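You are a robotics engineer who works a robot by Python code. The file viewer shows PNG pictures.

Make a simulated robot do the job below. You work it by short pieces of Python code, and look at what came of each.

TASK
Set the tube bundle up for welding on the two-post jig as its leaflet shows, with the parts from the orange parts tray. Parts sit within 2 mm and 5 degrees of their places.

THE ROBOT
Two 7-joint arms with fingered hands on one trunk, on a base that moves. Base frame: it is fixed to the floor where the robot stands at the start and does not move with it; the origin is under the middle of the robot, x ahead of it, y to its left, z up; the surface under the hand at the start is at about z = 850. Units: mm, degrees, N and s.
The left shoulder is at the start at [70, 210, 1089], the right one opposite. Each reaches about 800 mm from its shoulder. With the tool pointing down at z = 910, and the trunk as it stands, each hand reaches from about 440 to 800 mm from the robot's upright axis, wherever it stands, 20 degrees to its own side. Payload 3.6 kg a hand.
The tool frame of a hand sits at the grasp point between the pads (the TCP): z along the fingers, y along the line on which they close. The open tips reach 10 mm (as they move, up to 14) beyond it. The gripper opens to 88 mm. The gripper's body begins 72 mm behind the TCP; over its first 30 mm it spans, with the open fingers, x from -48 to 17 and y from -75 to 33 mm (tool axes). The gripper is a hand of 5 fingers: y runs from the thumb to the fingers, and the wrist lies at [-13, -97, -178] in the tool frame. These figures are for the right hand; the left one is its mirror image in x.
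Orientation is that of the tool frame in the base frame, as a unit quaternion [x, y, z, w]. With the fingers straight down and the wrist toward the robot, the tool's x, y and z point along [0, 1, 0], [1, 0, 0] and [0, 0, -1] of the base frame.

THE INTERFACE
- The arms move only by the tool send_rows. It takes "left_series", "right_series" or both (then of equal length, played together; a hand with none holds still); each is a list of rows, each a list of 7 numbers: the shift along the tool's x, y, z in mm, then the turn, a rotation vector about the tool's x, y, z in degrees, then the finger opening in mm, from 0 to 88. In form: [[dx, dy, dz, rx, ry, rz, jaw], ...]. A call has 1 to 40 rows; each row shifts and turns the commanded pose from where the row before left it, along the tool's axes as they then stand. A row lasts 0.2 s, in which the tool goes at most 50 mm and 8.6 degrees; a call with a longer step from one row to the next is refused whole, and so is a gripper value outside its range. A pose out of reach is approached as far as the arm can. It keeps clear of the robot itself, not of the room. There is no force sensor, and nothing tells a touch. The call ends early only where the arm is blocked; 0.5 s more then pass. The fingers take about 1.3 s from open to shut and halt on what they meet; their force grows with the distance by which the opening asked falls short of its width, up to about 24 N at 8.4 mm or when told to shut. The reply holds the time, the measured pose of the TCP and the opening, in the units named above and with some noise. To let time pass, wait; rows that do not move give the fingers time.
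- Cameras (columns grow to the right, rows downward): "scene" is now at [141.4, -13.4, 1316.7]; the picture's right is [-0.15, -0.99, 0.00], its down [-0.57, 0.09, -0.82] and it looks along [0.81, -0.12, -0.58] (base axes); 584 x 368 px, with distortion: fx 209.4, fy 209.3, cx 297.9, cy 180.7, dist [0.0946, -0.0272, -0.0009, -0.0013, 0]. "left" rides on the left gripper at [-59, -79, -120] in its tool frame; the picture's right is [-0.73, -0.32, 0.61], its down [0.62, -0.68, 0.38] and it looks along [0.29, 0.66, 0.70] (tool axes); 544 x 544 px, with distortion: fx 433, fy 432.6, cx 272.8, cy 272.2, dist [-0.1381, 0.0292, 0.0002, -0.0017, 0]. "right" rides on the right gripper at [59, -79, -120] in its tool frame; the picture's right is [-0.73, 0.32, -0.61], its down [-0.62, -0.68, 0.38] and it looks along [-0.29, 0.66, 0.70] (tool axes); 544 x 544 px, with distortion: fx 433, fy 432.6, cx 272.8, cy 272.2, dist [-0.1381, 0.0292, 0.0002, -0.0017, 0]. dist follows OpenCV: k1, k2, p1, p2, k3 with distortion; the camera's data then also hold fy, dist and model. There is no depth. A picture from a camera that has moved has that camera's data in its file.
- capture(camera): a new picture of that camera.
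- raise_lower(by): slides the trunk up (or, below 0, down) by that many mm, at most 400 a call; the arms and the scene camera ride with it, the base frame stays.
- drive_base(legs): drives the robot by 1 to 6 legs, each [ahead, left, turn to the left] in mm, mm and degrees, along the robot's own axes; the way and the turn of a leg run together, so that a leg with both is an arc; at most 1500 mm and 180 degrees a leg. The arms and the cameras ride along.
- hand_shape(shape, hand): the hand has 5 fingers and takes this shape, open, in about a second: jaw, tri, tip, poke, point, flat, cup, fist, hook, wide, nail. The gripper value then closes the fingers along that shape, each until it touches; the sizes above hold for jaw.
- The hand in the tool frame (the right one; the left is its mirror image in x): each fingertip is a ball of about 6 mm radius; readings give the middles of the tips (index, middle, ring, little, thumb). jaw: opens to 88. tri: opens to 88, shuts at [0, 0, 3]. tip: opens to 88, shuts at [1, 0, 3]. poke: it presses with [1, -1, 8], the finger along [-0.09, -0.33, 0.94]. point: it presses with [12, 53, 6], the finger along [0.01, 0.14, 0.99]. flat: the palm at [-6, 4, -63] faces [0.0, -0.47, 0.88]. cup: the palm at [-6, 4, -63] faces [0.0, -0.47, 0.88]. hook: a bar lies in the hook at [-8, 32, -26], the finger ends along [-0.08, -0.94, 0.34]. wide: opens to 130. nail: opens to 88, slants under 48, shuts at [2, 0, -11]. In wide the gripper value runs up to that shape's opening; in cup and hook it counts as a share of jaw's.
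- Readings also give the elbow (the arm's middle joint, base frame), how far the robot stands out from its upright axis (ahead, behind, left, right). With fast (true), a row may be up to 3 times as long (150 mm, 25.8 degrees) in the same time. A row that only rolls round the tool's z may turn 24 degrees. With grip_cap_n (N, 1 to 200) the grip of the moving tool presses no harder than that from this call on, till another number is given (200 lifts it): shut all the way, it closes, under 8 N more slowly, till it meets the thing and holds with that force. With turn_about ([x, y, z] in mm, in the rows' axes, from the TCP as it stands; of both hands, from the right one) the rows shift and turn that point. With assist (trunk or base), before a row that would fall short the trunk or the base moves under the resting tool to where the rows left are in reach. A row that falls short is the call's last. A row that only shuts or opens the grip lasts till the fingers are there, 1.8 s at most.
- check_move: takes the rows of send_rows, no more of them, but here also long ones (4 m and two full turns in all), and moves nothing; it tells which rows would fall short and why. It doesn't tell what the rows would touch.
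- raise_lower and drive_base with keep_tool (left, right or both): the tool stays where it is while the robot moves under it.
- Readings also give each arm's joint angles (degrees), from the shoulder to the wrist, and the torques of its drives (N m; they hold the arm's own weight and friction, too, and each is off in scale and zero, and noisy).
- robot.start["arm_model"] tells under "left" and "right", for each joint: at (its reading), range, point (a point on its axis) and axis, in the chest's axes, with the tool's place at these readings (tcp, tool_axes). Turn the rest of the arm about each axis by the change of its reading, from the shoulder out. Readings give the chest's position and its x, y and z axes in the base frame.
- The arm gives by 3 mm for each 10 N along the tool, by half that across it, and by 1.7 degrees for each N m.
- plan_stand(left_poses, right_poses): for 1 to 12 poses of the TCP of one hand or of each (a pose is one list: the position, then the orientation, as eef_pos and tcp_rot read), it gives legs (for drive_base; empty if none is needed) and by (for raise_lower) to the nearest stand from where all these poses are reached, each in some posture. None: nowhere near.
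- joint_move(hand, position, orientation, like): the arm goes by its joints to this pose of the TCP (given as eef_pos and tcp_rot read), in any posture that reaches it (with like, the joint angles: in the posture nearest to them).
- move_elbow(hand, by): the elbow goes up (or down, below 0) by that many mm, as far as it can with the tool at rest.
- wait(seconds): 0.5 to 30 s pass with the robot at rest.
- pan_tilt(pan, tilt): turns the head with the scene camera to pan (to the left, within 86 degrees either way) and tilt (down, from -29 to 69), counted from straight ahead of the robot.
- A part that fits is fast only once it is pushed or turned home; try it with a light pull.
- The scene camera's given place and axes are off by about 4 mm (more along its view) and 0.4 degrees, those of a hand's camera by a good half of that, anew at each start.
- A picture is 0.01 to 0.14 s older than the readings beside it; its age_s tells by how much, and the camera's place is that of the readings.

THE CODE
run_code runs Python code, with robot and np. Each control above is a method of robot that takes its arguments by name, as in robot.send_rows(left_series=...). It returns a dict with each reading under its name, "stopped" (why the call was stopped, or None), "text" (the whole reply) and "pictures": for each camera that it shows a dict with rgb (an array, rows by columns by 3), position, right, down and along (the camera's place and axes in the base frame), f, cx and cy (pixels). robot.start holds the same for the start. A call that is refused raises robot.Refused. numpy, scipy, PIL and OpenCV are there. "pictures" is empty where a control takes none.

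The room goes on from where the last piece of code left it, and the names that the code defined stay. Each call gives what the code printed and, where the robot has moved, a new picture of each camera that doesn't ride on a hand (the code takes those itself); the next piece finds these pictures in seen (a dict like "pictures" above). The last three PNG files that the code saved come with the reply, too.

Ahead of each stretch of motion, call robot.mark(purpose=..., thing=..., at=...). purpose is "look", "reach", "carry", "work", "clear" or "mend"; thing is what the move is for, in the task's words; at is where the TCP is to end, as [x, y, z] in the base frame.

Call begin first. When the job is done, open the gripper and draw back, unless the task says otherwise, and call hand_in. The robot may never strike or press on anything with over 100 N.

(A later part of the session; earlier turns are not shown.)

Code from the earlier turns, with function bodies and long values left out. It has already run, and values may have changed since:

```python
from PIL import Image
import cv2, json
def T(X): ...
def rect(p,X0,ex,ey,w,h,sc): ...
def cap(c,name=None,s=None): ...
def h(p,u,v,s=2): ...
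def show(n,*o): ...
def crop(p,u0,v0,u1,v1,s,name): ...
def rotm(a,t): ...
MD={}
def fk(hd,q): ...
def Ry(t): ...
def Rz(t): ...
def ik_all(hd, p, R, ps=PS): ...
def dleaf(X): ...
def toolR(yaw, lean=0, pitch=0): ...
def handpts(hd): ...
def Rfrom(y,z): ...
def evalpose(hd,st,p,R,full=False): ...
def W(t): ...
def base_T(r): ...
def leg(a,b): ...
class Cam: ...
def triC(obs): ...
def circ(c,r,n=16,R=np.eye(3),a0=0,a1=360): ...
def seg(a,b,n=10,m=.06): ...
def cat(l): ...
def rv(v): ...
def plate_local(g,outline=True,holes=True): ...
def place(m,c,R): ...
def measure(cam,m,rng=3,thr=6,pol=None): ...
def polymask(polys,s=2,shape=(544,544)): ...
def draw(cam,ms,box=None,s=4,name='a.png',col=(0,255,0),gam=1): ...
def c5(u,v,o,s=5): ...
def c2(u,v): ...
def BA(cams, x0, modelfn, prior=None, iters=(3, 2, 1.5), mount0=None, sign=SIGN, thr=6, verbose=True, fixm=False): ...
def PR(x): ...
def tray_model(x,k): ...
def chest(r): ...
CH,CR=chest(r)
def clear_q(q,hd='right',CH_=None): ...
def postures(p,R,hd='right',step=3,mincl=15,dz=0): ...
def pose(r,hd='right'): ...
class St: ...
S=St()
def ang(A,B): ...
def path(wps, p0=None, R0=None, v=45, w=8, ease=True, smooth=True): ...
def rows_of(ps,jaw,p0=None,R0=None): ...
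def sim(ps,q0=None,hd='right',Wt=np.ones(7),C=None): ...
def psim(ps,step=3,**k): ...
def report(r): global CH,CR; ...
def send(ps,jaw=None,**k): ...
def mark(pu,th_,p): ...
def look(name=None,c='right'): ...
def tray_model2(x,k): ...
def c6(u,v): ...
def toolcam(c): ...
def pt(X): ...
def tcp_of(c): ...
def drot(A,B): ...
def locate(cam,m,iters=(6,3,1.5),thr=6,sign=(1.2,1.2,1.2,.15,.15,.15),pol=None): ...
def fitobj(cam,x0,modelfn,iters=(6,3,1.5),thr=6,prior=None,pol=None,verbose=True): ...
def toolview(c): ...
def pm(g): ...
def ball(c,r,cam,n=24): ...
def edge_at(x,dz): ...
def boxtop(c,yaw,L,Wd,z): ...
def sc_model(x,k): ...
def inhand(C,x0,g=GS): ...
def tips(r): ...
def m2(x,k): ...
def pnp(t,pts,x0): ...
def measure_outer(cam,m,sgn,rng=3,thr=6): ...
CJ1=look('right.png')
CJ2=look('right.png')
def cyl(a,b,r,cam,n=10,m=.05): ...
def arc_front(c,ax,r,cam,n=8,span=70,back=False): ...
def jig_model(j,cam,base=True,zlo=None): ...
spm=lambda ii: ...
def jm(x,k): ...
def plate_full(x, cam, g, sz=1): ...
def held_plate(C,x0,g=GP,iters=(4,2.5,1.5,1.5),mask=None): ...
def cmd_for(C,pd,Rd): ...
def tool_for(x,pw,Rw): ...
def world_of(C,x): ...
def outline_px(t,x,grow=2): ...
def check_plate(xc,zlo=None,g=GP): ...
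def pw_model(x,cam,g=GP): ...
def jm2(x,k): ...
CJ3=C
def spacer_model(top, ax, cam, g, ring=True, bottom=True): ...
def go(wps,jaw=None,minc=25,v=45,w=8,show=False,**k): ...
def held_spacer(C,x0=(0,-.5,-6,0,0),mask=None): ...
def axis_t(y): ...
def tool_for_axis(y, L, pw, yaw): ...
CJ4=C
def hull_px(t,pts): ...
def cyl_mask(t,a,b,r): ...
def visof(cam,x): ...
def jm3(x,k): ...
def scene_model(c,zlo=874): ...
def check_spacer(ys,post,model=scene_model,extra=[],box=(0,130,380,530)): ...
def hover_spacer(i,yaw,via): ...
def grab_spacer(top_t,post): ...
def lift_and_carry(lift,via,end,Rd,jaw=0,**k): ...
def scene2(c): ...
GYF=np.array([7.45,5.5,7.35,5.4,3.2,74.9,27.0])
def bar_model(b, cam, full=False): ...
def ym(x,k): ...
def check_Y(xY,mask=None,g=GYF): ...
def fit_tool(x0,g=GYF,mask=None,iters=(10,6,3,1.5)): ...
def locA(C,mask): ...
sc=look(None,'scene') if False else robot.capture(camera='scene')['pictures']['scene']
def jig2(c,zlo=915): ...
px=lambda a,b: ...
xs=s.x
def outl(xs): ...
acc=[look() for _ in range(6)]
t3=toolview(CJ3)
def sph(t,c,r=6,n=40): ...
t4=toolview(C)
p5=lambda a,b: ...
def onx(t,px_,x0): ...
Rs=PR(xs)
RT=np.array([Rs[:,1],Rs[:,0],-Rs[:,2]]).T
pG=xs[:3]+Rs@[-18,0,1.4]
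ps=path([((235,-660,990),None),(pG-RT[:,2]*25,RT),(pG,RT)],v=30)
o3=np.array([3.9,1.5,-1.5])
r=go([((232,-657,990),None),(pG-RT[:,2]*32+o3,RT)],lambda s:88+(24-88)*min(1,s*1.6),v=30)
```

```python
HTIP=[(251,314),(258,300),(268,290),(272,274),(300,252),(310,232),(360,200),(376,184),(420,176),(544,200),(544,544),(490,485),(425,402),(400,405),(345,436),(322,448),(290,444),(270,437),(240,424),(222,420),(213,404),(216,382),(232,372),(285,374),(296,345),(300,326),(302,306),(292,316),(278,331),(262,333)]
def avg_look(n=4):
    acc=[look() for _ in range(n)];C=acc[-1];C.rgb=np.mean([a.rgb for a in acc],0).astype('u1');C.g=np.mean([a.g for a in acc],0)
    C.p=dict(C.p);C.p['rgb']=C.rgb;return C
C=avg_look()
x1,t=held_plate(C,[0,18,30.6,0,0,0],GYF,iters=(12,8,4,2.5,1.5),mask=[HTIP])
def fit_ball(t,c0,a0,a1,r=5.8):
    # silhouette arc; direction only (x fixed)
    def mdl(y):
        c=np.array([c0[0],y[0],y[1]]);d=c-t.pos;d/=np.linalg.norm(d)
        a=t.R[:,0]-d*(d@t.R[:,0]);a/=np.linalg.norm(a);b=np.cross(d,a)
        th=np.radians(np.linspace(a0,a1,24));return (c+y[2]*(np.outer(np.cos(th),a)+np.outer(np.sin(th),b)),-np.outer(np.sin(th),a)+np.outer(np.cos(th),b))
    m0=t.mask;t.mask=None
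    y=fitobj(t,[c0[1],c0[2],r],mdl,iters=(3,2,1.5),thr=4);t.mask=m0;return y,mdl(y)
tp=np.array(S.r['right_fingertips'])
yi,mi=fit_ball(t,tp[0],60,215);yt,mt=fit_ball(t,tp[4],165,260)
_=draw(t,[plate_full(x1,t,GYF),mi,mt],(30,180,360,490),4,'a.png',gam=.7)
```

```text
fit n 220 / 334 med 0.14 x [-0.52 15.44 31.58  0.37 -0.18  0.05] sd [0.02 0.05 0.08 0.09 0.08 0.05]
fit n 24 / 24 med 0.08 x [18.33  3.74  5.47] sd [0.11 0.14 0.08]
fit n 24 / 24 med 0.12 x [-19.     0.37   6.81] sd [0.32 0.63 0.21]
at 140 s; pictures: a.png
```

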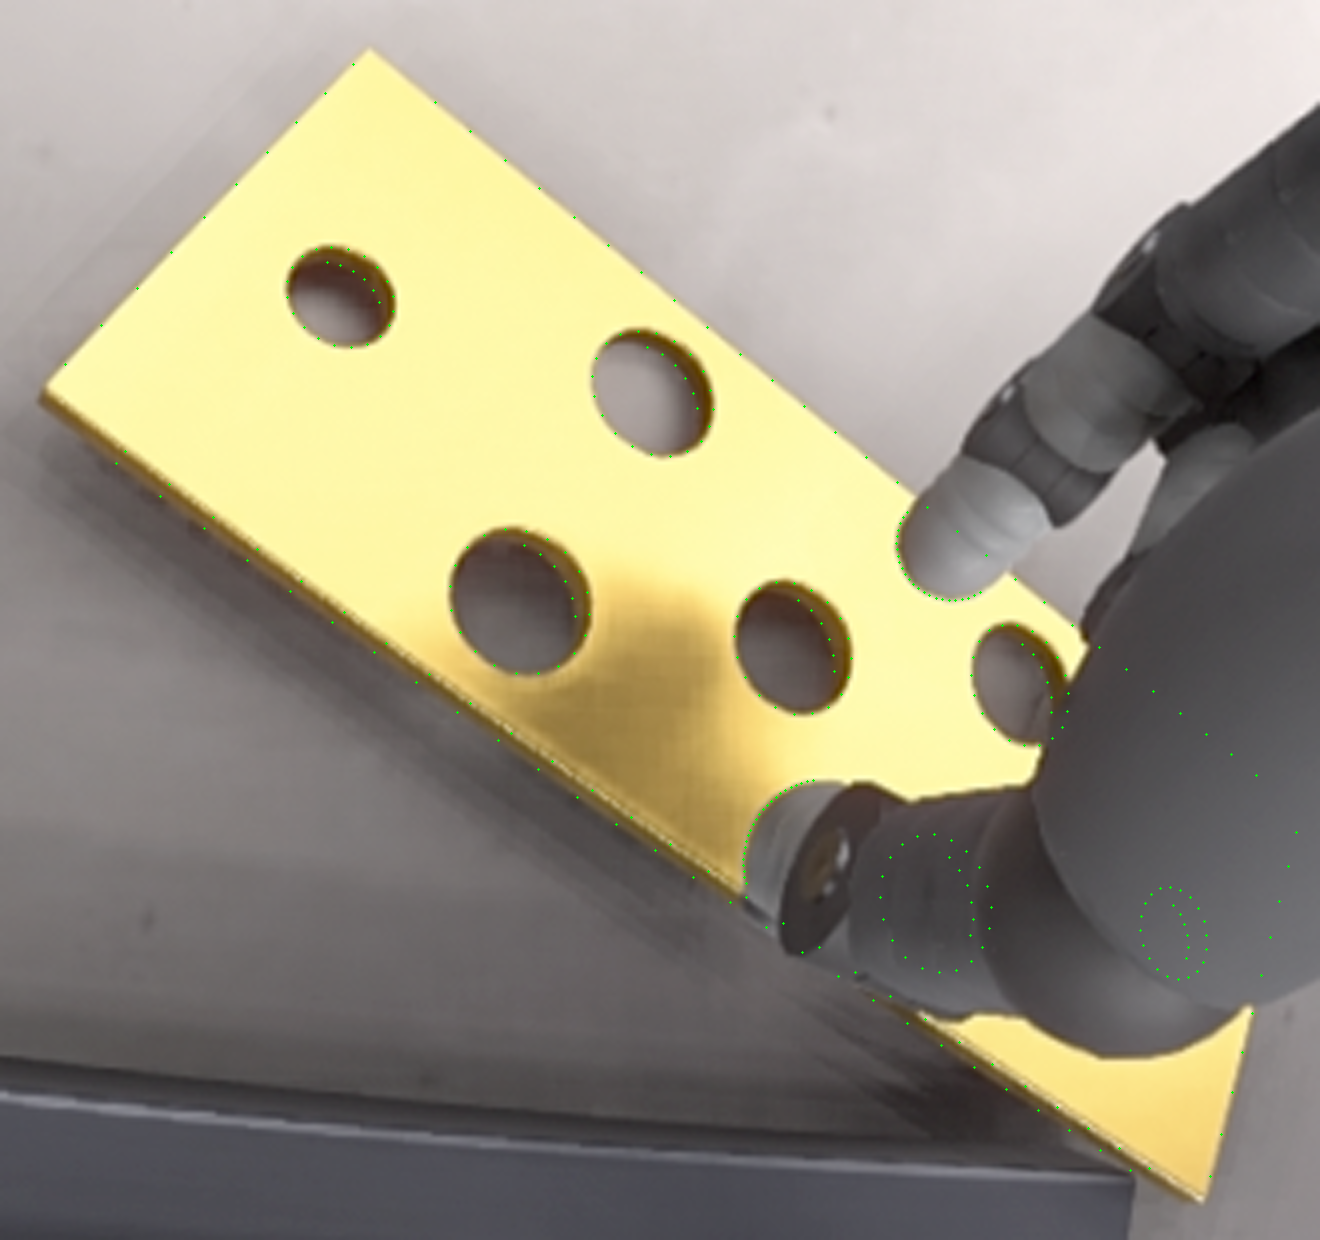

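```python
goal=np.array([0.2,19.1,1.1])
r=go([(S.p+S.R@(x1[:3]-goal-[0,0,8.5]),None)],v=12)
C=avg_look();x2,t=held_plate(C,np.r_[goal+[0,0,8.5],x1[3:]],GYF,iters=(6,4,2.5,1.5),mask=[HTIP])
tp=np.array(S.r['right_fingertips']);print(tp[[0,4]])
yi,mi=fit_ball(t,tp[0],60,215)
_=draw(t,[plate_full(x2,t,GYF),mi],(160,230,360,450),6,'a.png',gam=.7)
```

```text
t 141.0 stop None tcp [ 244.2  -670.47  876.  ] d [-3.63 -2.78  1.72] dR [-0.2 -0.  -0.1] open 24.7
 q [84.6, 104.9, -141.6, 98.1, 42.5, -26.5, 87.0] elb [  48.37 -716.94 1318.1 ] cl [131. 117.] chest [-225.48 -288.15 1337.2 ] tq [-0.77, -0.05, 2.25, 1.08, -0.14, 0.13, 0.12]
["right joints allow a turn about the tool's z of: [130.0, -20.0]"]
fit n 159 / 334 med 0.19 x [-0.55 19.86  9.26  0.4  -0.23  0.02] sd [0.02 0.06 0.07 0.1  0.07 0.06]
[[  0.1  18.4   2.3]
 [  0.4 -18.8   2. ]]
fit n 21 / 24 med 0.16 x [18.37  3.81  5.52] sd [0.11 0.2  0.1 ]
at 141 s; pictures: scene, a.png
```

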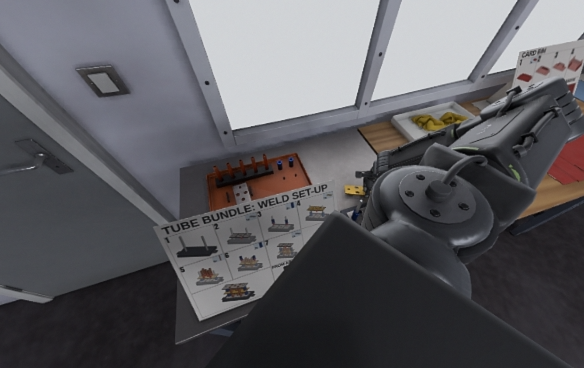

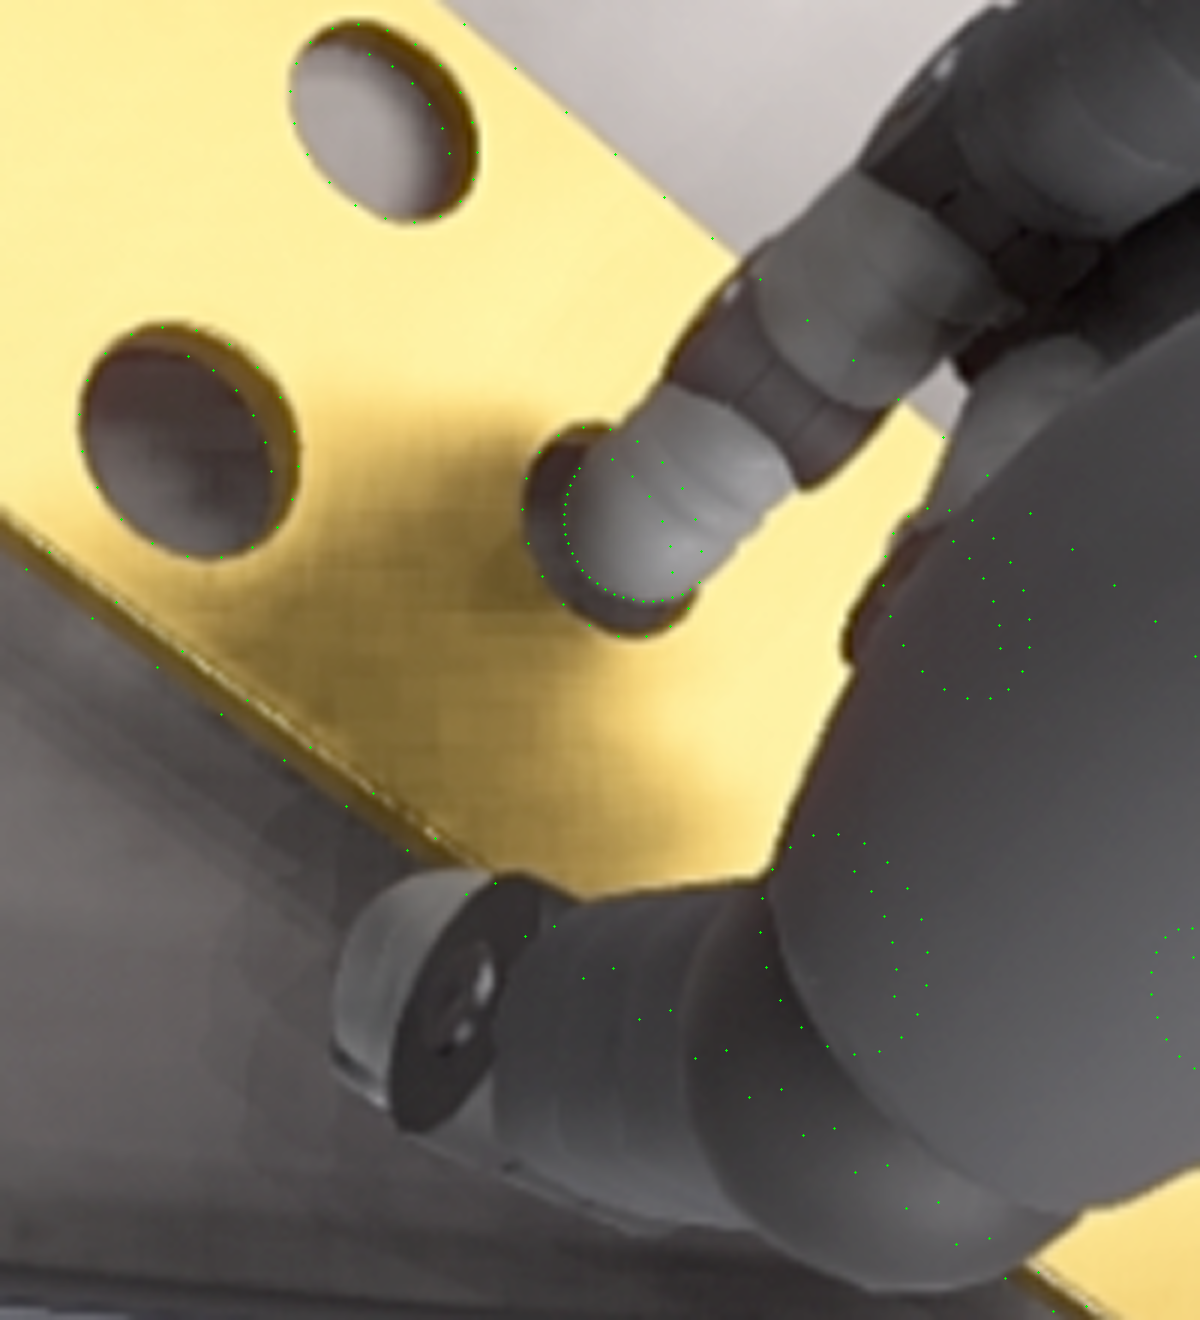

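```python
goal=np.array([0.1,19.4,0.8])
r=go([(S.p+S.R@(x2[:3]-goal),None)],v=4)
C=avg_look();x3,t=held_plate(C,np.r_[goal,x2[3:]],GYF,iters=(6,4,2.5,1.5),mask=[HTIP])
tp=np.array(S.r['right_fingertips']);print(tp[[0,4]])
_=draw(t,[plate_full(x3,t,GYF)],(160,230,360,450),6,'a.png',gam=.7)
```

```text
t 142.2 stop None tcp [ 243.86 -669.79  866.1 ] d [-1.8  -2.39  0.03] dR [-0.2 -0.  -0.1] open 24.7
 q [80.5, 101.4, -141.8, 96.7, 37.9, -23.7, 95.0] elb [  65.14 -712.01 1325.4 ] cl [133. 121.] chest [-224.19 -289.24 1337.3 ] tq [-0.37, 1.03, 1.84, 0.44, -0.14, 0.19, 0.0]
["right joints allow a turn about the tool's z of: [130.0, -100.0]"]
fit n 56 / 334 med 0.33 x [ 0.25 20.67  5.28 -9.77 -3.39  0.22] sd [0.09 0.2  0.27 0.3  0.38 0.2 ]
[[  0.1  18.4   2.3]
 [  0.4 -18.8   2. ]]
at 142 s; pictures: scene, a.png
```

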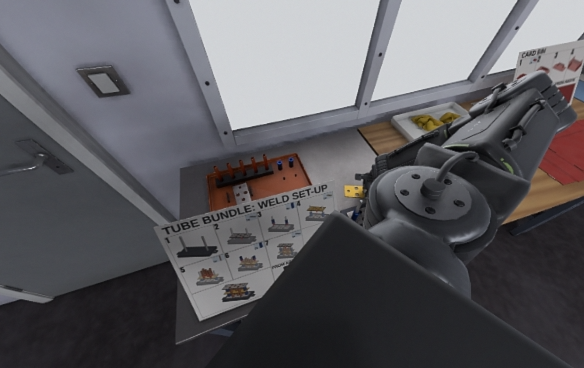

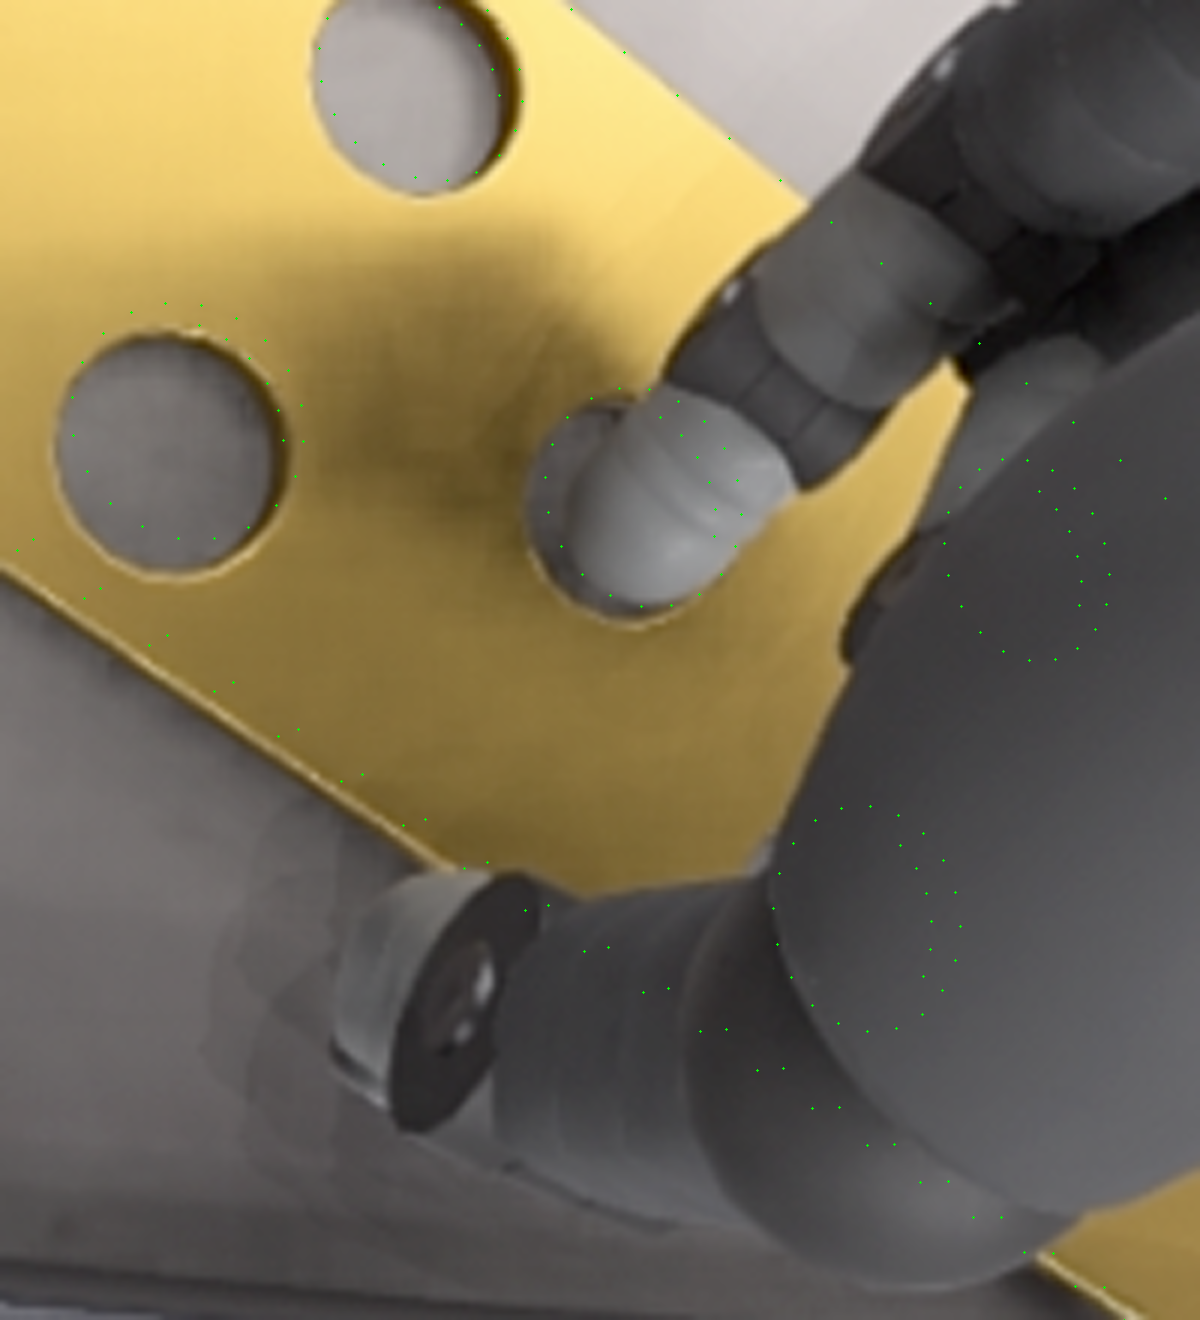

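```python
x3,t=held_plate(C,[0,22,9,-17.5,0,0],GYF,iters=(10,6,4,2.5,1.5),mask=[HTIP])
pw,Rw=world_of(C,x3);print(pw,drot(Rw,toolR(0)))
_=draw(t,[plate_full(x3,t,GYF)],None,2,'a.png',gam=.7)
print(robot.start['text'][:3000])
```

```text
fit n 131 / 334 med 0.19 x [ -0.34  21.34   8.45 -17.26  -0.85  -2.06] sd [0.02 0.06 0.08 0.2  0.09 0.06]
[ 258.13 -677.87  852.44] [ -0.13   0.1  -21.95]
t: 0.0
left_eef_pos: [493.0, 167.7, 1043.9]
left_tcp_rot: [0.707, 0.707, 0.0, 0.0]
left_opening: 87.7
left_shape: jaw
left_fingertips: [[-5.1, 49.3, 1.6], [8.2, 49.9, 3.1], [23.0, 49.7, 0.7], [36.0, 48.2, -16.2], [-0.1, -50.3, 0.4]]
left_joint angles: [118.2, 52.3, -96.6, 119.5, 78.5, -80.9, 68.5]
left_joint torques: [11.94, -3.63, 6.31, -0.91, -0.57, 0.32, 0.11]
left_elbow: [258.0, 436.1, 1186.1]
right_eef_pos: [452.0, -142.4, 1077.6]
right_tcp_rot: [0.707, 0.707, 0.0, -0.001]
right_opening: 87.5
right_shape: jaw
right_fingertips: [[4.4, 49.2, 2.2], [-9.4, 49.3, 3.0], [-23.9, 49.8, 0.0], [-35.5, 48.4, -16.1], [-0.1, -49.2, 1.3]]
right_joint angles: [131.5, 49.2, -102.4, 123.9, 87.4, -80.9, 74.6]
right_joint torques: [10.95, -2.66, 3.24, -1.66, -0.42, 0.22, 0.06]
right_elbow: [238.7, -422.9, 1231.4]
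trunk travel left (down, up): [-625.0, 315.0]
robot x, y, heading: [-1.7, -1.4, 0.1]
stands out: [557.0, 267.0, 500.0, 491.0]
chest position: [2.0, -0.9, 1090.1]
chest axes: [[1.0, 0.0, -0.0025], [0.0, 1.0, -0.0001], [0.0025, 0.0001, 1.0]]
head pan, tilt: [-8.7, 35.0]
at 142 s; pictures: a.png
```

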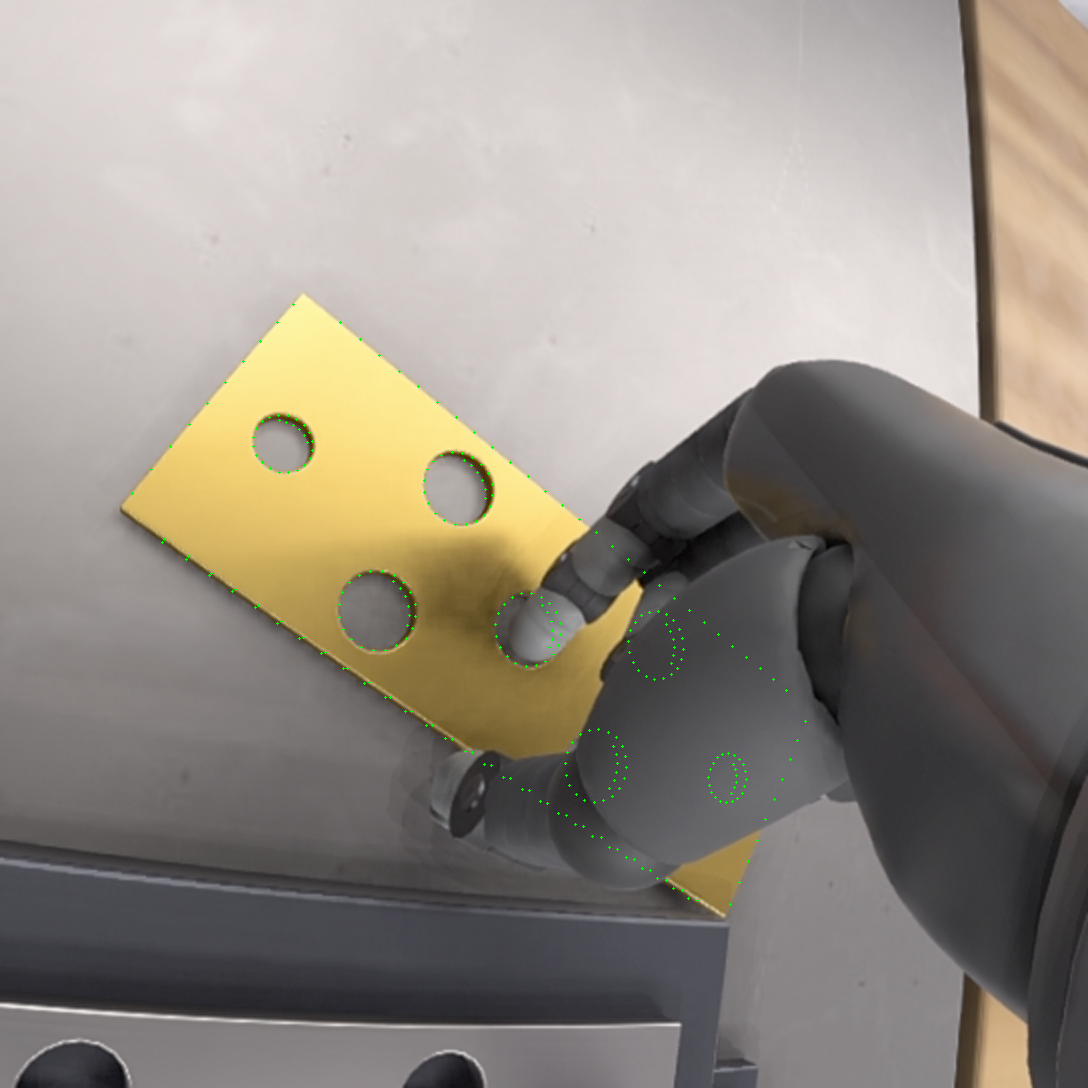

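```python
Cn=C
for nm,c_ in dict(now=Cn,CJ2=CJ2,CJ3=CJ3,CJ4=CJ4,hov=acc[-1]).items(): print(nm,c_.pos)
def ortho(c_,z,u0,u1,v0,v1,s=4):
    uu,vv=np.meshgrid(np.arange(u1,u0,-1/s),np.arange(v1,v0,-1/s),indexing='ij')
    P=np.c_[uu.ravel(),vv.ravel(),np.full(uu.size,z)];q=c_.proj(P).astype('f4')
    return cv2.remap(c_.rgb,q[:,0].reshape(uu.shape),q[:,1].reshape(uu.shape),cv2.INTER_CUBIC)
ims=[]
for c_ in(Cn,acc[-1],CJ2,CJ3,CJ4):
    im=ortho(c_,849.5,60,420,-840,-760,4);im=(255*(im/255.)**.6).astype('u1').copy()
    for k in range(0,80,10): cv2.line(im,(k*4,0),(k*4,15),(0,255,0),1)
    im[:,-2:]=255;ims.append(im)
Image.fromarray(np.hstack(ims)).save('a.png')
```

```text
now [ 228.18 -600.45 1007.33]
CJ2 [ 108.94 -578.03 1141.03]
CJ3 [  82.9  -590.69 1125.24]
CJ4 [  69.67 -723.52 1149.28]
hov [ 129.29 -592.04 1149.58]
at 142 s; pictures: a.png
```

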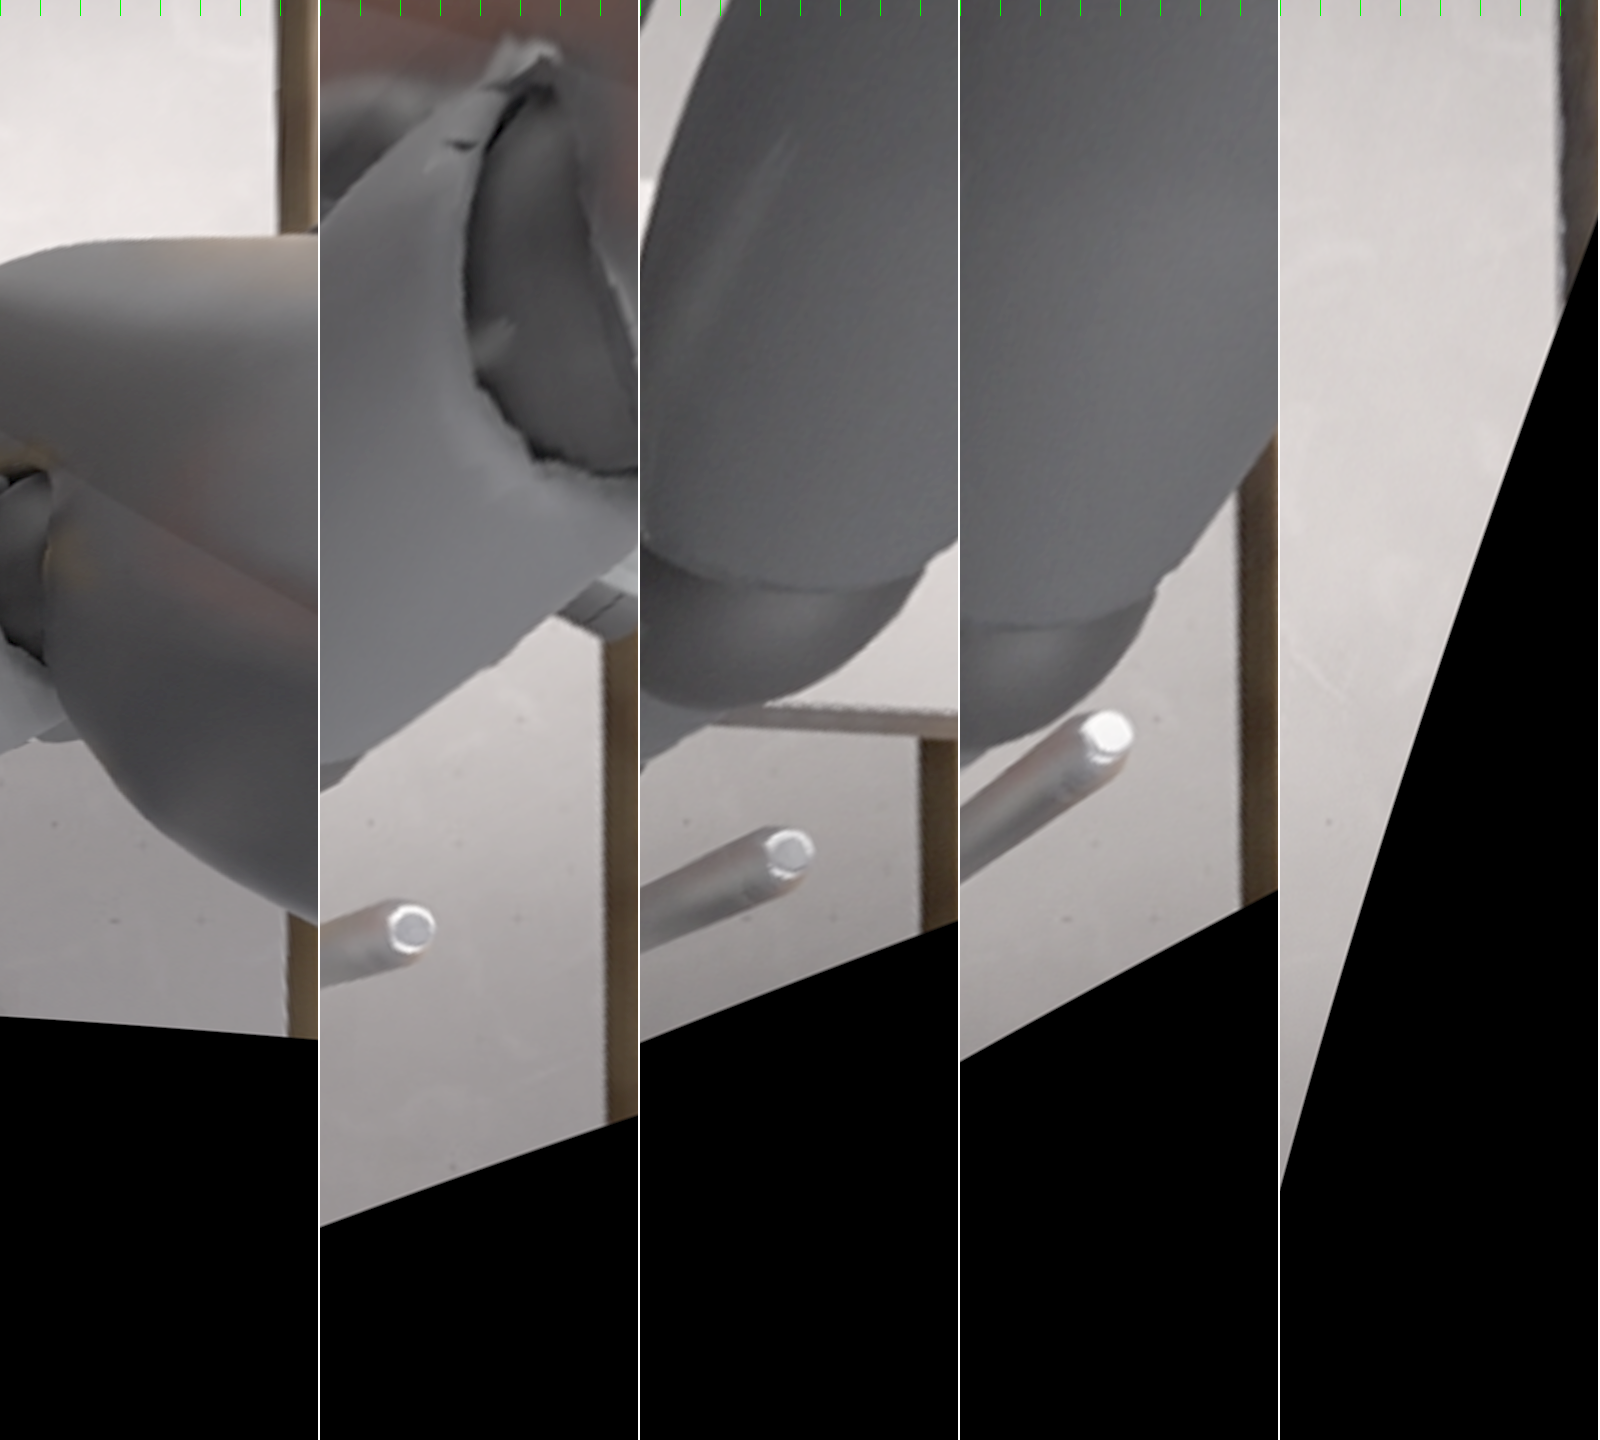

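```python
ims=[]
scC=look(None,'scene') if False else Cam(sc,'scene')
for c_ in(Cn,acc[-1],CJ2,CJ3,CJ4,CJ1,scC):
    im=ortho(c_,849.5,100,600,-880,-810,3);im=(255*(im/255.)**.5).astype('u1').copy()
    for k in range(0,80,10): cv2.line(im,(k*3,0),(k*3,1500),(0,255,0),1) if False else cv2.line(im,(k*3,0),(k*3,15),(0,255,0),1)
    im[:,-2:]=255;ims.append(im);print(c_.pos)
Image.fromarray(np.hstack(ims)).save('a.png')
def prof(c_,u0,u1):
    im=ortho(c_,849.5,u0,u1,-865,-820,2).astype(float).mean(0);return np.round(im[:,0]).astype(int)
for nm,c_,a,b in[('now',Cn,400,440),('now',Cn,170,180),('hov',acc[-1],200,240),('hov',acc[-1],500,560),('CJ2',CJ2,215,230),('CJ4',CJ4,480,520)]:print(nm,prof(c_,a,b)[12:])
```

```text
[ 228.18 -600.45 1007.33]
[ 129.29 -592.04 1149.58]
[ 108.94 -578.03 1141.03]
[  82.9  -590.69 1125.24]
[  69.67 -723.52 1149.28]
[ 176.03 -671.38 1146.69]
[-110.73 -285.95 1542.2 ]
now [208 210 207 194 166 125  84  53  37  31  33  36  37  38  39  40  41  42  43  45  49  56  66  78  89  98 107 119 135 149 160 168 176 184 190 193 195 196 196 196 197 197
 197 198 198 198 199 199 199 199 199 199 199 199 199 199 199 199 199 198 198 198 198 198 198 198 198 198 199 199 200 200 200 200 200 200 200 200]
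now [108 108 109 109 109 109 109 109 113 116 105  76  48  35  35  37  39  39  40  40  41  43  44  45  45  46  50  56  66  78  90  99 104 110 122 136 146 153 163 173 181 185
 188 189 190 190 191 191 191 191 192 192 192 192 192 191 191 191 192 192 191 191 190 190 188 187 185 182 180 177 175 171 169 166 164 161 158 155]
hov [157 157 157 157 158 160 161 154 130  94  59  37  30  31  33  35  35  35  35  35  36  37  39  40  40  41  44  49  59  72  85 100 119 138 153 163 173 182 188 190 191 191
 191 192 192 192 192 192 192 192 192 192 192 192 192 192 192 192 193 193 193 193 193 194 194 194 194 194 194 194 194 194 194 195 195 195 195 195]
hov [149 148 143 135 125 116 108 104 102 102 103 105 106 108 109 110 111 112 113 113 114 115 117 119 123 128 134 140 146 151 156 160 163 165 166 166 167 167 167 167 167 168
 168 168 168 168 168 168 168 168 168 168 168 168 168 168 168 169 168 168 168 168 168 168 168 168 168 168 169 169 169 169 169 169 169 169 169 169]
CJ2 [129 129 130 132 131 121  99  71  45  29  23  23  25  26  27  27  27  27  28  29  30  30  31  32  34  38  46  57  68  78  90 105 119 131 139 146 151 153 154 155 155 155
 155 155 155 155 155 155 155 155 155 155 155 155 155 155 155 155 155 155 155 156 156 156 156 156 156 156 157 157 157 157 157 156 156 156 157 156]
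CJ4 [135 133 128 117 102  81  57  37  27  25  27  28  29  29  30  30  30  31  32  34  37  40  43  45  46  49  56  69  86 104 117 127 134 139 142 143 144 144 145 146 147 147
 147 147 147 147 148 148 148 147 147 147 148 148 148 148 148 148 148 148 148 148 147 148 148 148 147 147 147 147 147 147 147 147 147 147 147 148]
at 142 s; pictures: a.png
```

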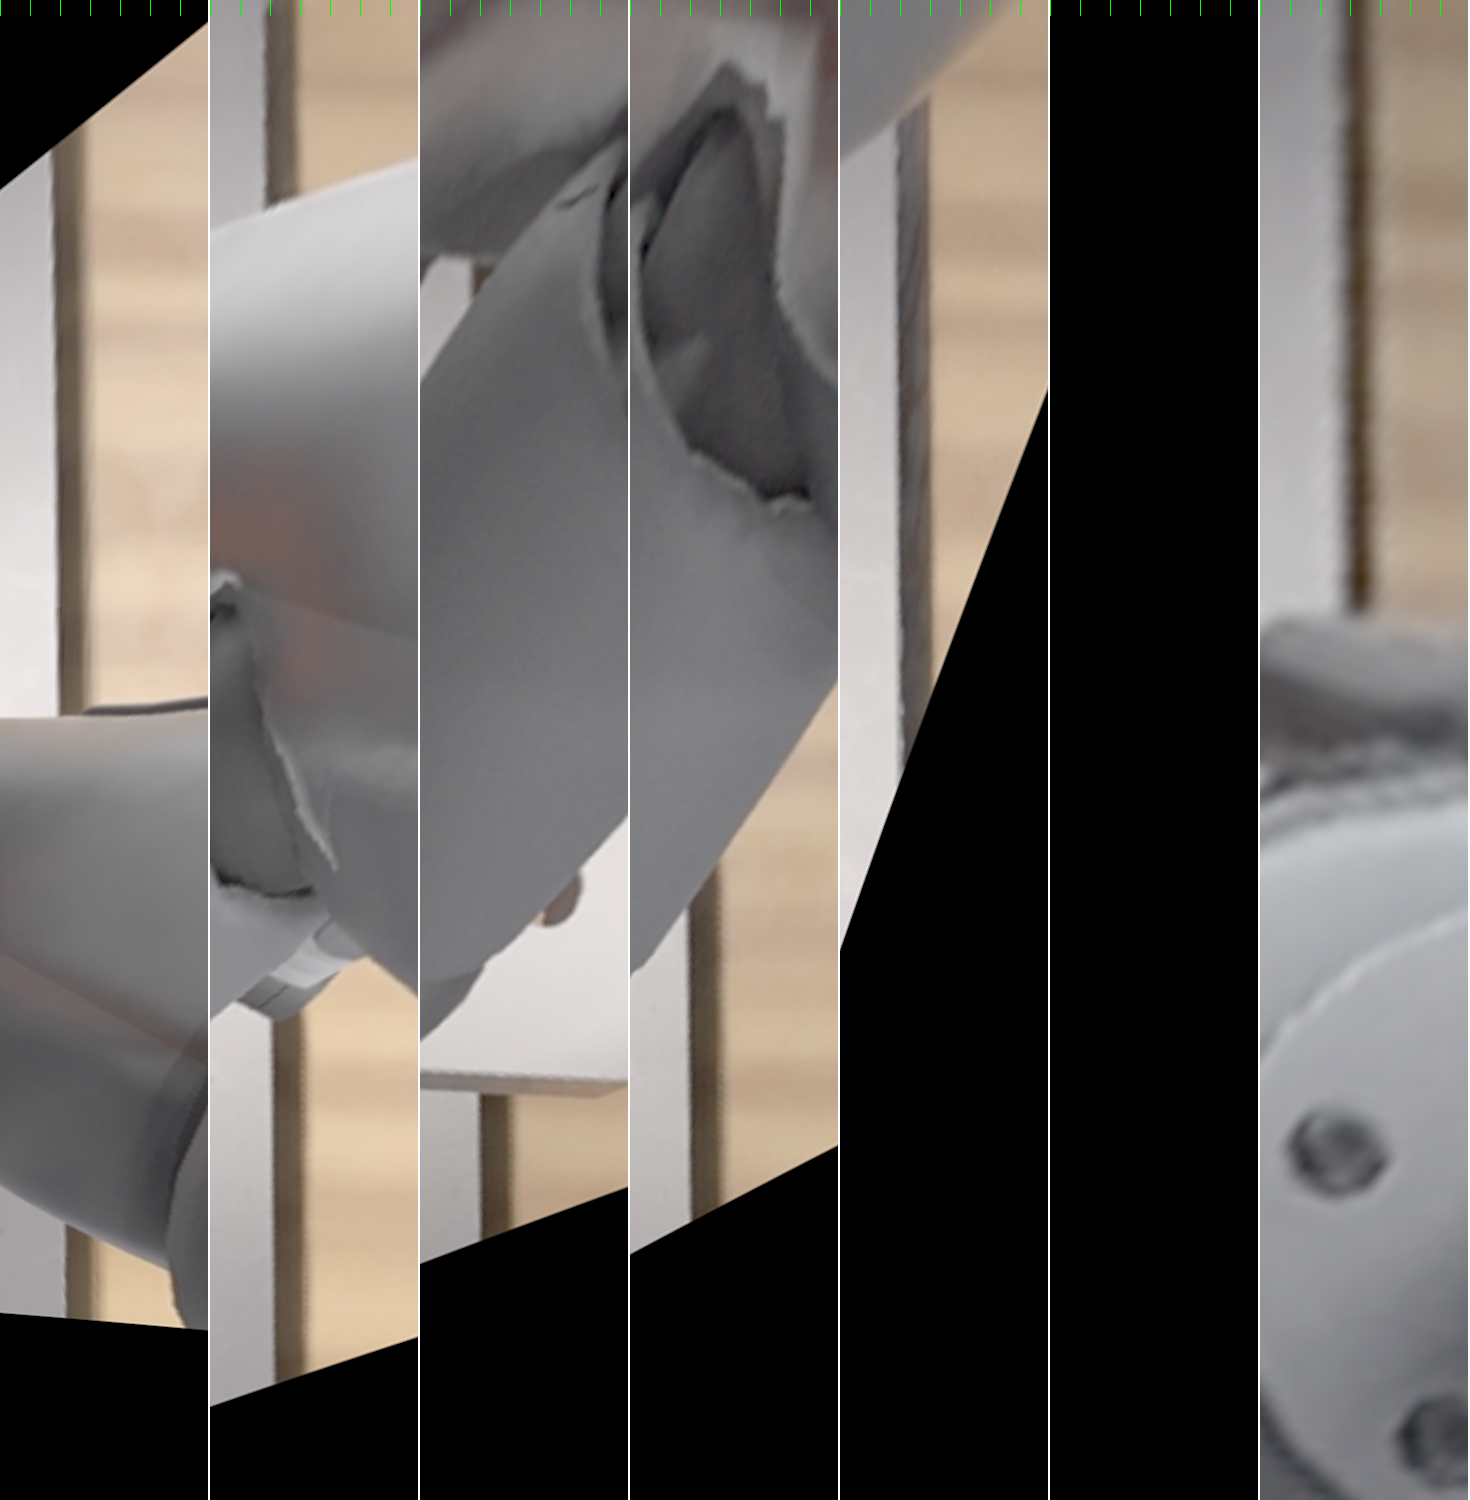

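```python
print(MD['right']['rng'])
t_,R_,pts_,ax_=fk('right',S.r['right_joint angles']);print(pts_@CR.T+CH,np.linalg.norm(pts_[3]-pts_[1]),np.linalg.norm(pts_[5]-pts_[3]))
print(S.r['text'])
def horR(h,down=True,tilt=0):
    z=np.array([np.cos(np.radians(h)),np.sin(np.radians(h)),0]);y=np.array([0,0,-1. if down else 1.]);return np.array([np.cross(y,z),y,z]).T@rotm([1,0,0],np.radians(tilt))
```

```text
[[ -66.  170.]
 [ -23.  147.]
 [-147.  147.]
 [   2.  144.]
 [-164.  164.]
 [ -81.   81.]
 [-172.  172.]]
[[ -91.56 -374.2  1337.35]
 [ -55.46 -431.82 1337.28]
 [ -22.76 -517.75 1340.18]
 [  66.99 -714.13 1321.52]
 [ 117.71 -716.91 1238.11]
 [ 200.31 -666.69 1065.34]
 [ 217.43 -674.15 1013.67]] 308.1214886410368 292.67191320391606
t: 142.2
left_eef_pos: [283.8, 80.1, 1296.1]
left_tcp_rot: [0.152, 0.988, -0.001, -0.001]
left_opening: 87.7
left_shape: jaw
left_fingertips: [[-5.1, 49.3, 1.6], [8.2, 49.9, 3.1], [23.0, 49.7, 0.7], [36.0, 48.2, -16.2], [-0.1, -50.3, 0.4]]
left_joint angles: [117.9, 52.1, -96.1, 119.2, 78.5, -81.2, 68.2]
left_joint torques: [12.17, -4.3, 6.36, -1.05, -0.5, 0.26, 0.08]
left_elbow: [-41.9, -62.0, 1433.1]
right_eef_pos: [897.6, -425.8, 866.1]
right_tcp_rot: [0.593, 0.791, -0.12, -0.091]
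right_opening: 24.7
right_shape: tip
right_fingertips: [[0.1, 18.4, 2.3], [-6.8, -4.1, -39.8], [-20.7, -6.4, -46.7], [-31.3, -6.9, -50.6], [0.4, -18.8, 2.0]]
right_joint angles: [80.5, 101.4, -141.8, 96.7, 37.9, -23.7, 95.0]
right_joint torques: [-0.37, 1.03, 1.84, 0.44, -0.14, 0.19, 0.0]
right_elbow: [788.6, -573.6, 1325.4]
right joints allow a turn about the tool's z of: [130.0, -100.0]
trunk travel left (down, up): [-874.0, 66.0]
robot x, y, heading: [292.2, -437.7, 72.5]
stands out: [557.0, 267.0, 498.0, 634.0]
chest position: [294.5, -438.3, 1337.3]
chest axes: [[0.303, 0.953, -0.0016], [-0.953, 0.303, 0.001], [0.0014, 0.0012, 1.0]]
head pan, tilt: [-50.0, 52.1]
at 142 s; pictures: none, as the robot has not moved
```

```python
for down in(True,False):
  for h in(0,-30):
    for nm,p in[('pick',(-8,-680,851)),('place',(147,-637,913)),('hover',(147,-637,995))]:
        print('thumb on top' if down else 'thumb under',h,nm);postures(p,horR(h,down),step=4)
```

```text
thumb on top 0 pick
   [-63. -12.  41.  87. 147. -33.  55.] elb [-301. -530. 1179.] cl 244 165 mg 3
   [-59.  52. -48.  87.  99.  77. 165.] elb [ -75. -714. 1215.] cl 244 165 mg 4
   [ -60.  -15.   46.   87.  -41.   35. -120.] elb [-301. -516. 1171.] cl 244 165 mg 6
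   [117. 130. 139.  87. -84. -73. -16.] elb [ -90. -715. 1220.] cl 244 165 mg 8
   [117. 130. 139.  87.  96.  73. 164.] elb [ -90. -715. 1220.] cl 244 166 mg 8
thumb on top 0 place
   [-62.  -1.  35. 113.  70.  -9. 142.] elb [-269. -582. 1174.] cl 138 88 mg 4
   [-51. -13.  48. 113.  76. -25. 125.] elb [-272. -512. 1133.] cl 137 87 mg 10
   [ -54.  -10.   45.  113. -104.   21.  -52.] elb [-274. -530. 1143.] cl 137 87 mg 12
   [ -41.  -20.   60.  113. -107.   38.  -61.] elb [-255. -461. 1104.] cl 137 87 mg 3
thumb on top 0 hover
   [-50. -19.  60. 128.  67. -41. 138.] elb [-283. -483. 1136.] cl 168 94 mg 4
   [ -58.  -15.   53.  128. -114.   32.  -36.] elb [-294. -518. 1162.] cl 168 94 mg 8
   [  40.  101. -143.  128.  -60.  -78.  -23.] elb [  70. -713. 1352.] cl 168 94 mg 3
thumb on top -30 pick
thumb on top -30 place
   [-58.   3.  22. 120. -39. -39. -96.] elb [-251. -584. 1154.] cl 65 44 mg 8
   [ -51.  -12.   33.  120.  -26.  -29. -123.] elb [-267. -506. 1126.] cl 64 44 mg 11
   [-58.   3.  22. 120. 141.  39.  84.] elb [-251. -584. 1154.] cl 65 44 mg 8
   [-51. -12.  33. 120. 154.  29.  57.] elb [-267. -506. 1126.] cl 64 44 mg 10
thumb on top -30 hover
   [ -59.  -10.   34.  137.  -16.  -41. -127.] elb [-285. -535. 1160.] cl 103 54 mg 7
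thumb under 0 pick
 none
thumb under 0 place
 none
thumb under 0 hover
   [-35.  -9.  56.  82.  -1.  78.  31.] elb [-206. -498. 1077.] cl 125 66 mg 3
thumb under -30 pick
 none
thumb under -30 place
 none
thumb under -30 hover
   [ -40.  -10.   36.   91. -147.  -74.  166.] elb [-226. -497. 1089.] cl 41 9 mg 6
   [-36. -15.  44.  91.  24.  70.  -7.] elb [-222. -464. 1080.] cl 41 9 mg 8
at 142 s; pictures: none, as the robot has not moved
```

```python
def best(p,R,C,CR_=None):
    CR_=CR if CR_ is None else CR_
    o=ik_all('right',CR_.T@(np.array(p,float)-C),CR_.T@R)
    if o is None:return None
    Q,E,Wr,mg=o;i=np.argmax(mg);return Q[i],mg[i],CR_@E[i]+C
for du in(0,-150):
  for dz in(-100,-200,-300):
    for down in(True,False):
        print('du',du,'dz',dz,'thumb top' if down else 'thumb under')
        for nm,p in[('pick',(-8,-680,851)),('hover',(147,-637,995)),('place',(147,-637,913))]:
            b=best(p,horR(0,down),CH+[du,0,dz])
            print('    ',nm,None if b is None else (np.round(b[0]),round(b[1]),np.round(b[2])))
```

```text
du 0 dz -100 thumb top
     pick None
     hover (array([-65., -14.,  65., 144.,  67., -41., 159.]), 0, array([-309., -535., 1097.]))
     place (array([-59., -15.,  55., 132.,  65., -34., 147.]), 7, array([-298., -520., 1068.]))
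du 0 dz -100 thumb under
     pick None
     hover (array([-50., -10.,  51., 107.,  12.,  63.,  26.]), 13, array([-261., -524., 1027.]))
     place (array([-37., -10.,  56.,  87.,  -1.,  75.,  32.]), 6, array([-216., -496.,  982.]))
du 0 dz -200 thumb top
     pick None
     hover None
     place None
du 0 dz -200 thumb under
     pick None
     hover (array([-54., -15.,  60., 126.,  13.,  48.,  33.]), 8, array([-285., -514.,  949.]))
     place (array([-52., -11.,  52., 111.,  13.,  61.,  27.]), 12, array([-268., -524.,  934.]))
du 0 dz -300 thumb top
     pick None
     hover None
     place None
du 0 dz -300 thumb under
     pick None
     hover (array([  4.,  -8., 116., 140., 117., -63., -58.]), 4, array([ -58., -412.,  730.]))
     place (array([-56., -15.,  62., 129.,  15.,  46.,  34.]), 8, array([-289., -517.,  855.]))
du -150 dz -100 thumb top
     pick (array([-54., -11.,  56., 114.,  81., -32., 126.]), 12, array([-425., -530., 1045.]))
     hover (array([145.,  49., 117., 132., -44., -68.,   5.]), 12, array([  24., -584., 1377.]))
     place (array([ -40.,    9.,   52.,  121., -139.,   44.,   -6.]), 23, array([-321., -585.,  996.]))
du -150 dz -100 thumb under
     pick None
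     hover (array([-34.,   8.,  48.,  97.,  14.,  49.,  19.]), 31, array([-300., -565.,  976.]))
     place (array([-23.,   6.,  51.,  77.,   0.,  64.,  26.]), 17, array([-261., -529.,  950.]))
du -150 dz -200 thumb top
     pick (array([  28.,  116., -133.,  131.,  -70.,  -70.,  -15.]), 11, array([-114., -712., 1228.]))
     hover (array([138.,  25., 105., 139., -53., -75.,  30.]), 5, array([  34., -465., 1329.]))
     place (array([142.,  44., 116., 134., -45., -70.,  10.]), 10, array([  31., -559., 1288.]))
du -150 dz -200 thumb under
     pick (array([-40.,  -8.,  62.,  90.,   1.,  71.,  38.]), 10, array([-373., -515.,  892.]))
     hover (array([-35.,   7.,  57., 116.,  13.,  31.,  25.]), 28, array([-312., -568.,  882.]))
     place (array([-35.,   8.,  49., 101.,  15.,  46.,  19.]), 31, array([-305., -568.,  879.]))
du -150 dz -300 thumb top
     pick (array([-59., -11.,  85., 141.,  81., -56., 157.]), 3, array([-443., -547.,  879.]))
     hover (array([141.,   8.,  90., 139., -69., -75.,  50.]), 5, array([  -7., -393., 1270.]))
     place (array([140.,  22., 103., 140., -56., -74.,  33.]), 4, array([  24., -454., 1241.]))
du -150 dz -300 thumb under
     pick (array([-51., -10.,  63., 111.,  11.,  57.,  38.]), 13, array([-415., -529.,  834.]))
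     hover (array([  0.,   2.,  83., 129., 102., -40., -69.]), 15, array([-182., -462.,  732.]))
     place (array([-40.,   9.,  56., 118.,  24.,  30.,  17.]), 26, array([-317., -590.,  797.]))
at 142 s; pictures: none, as the robot has not moved
```

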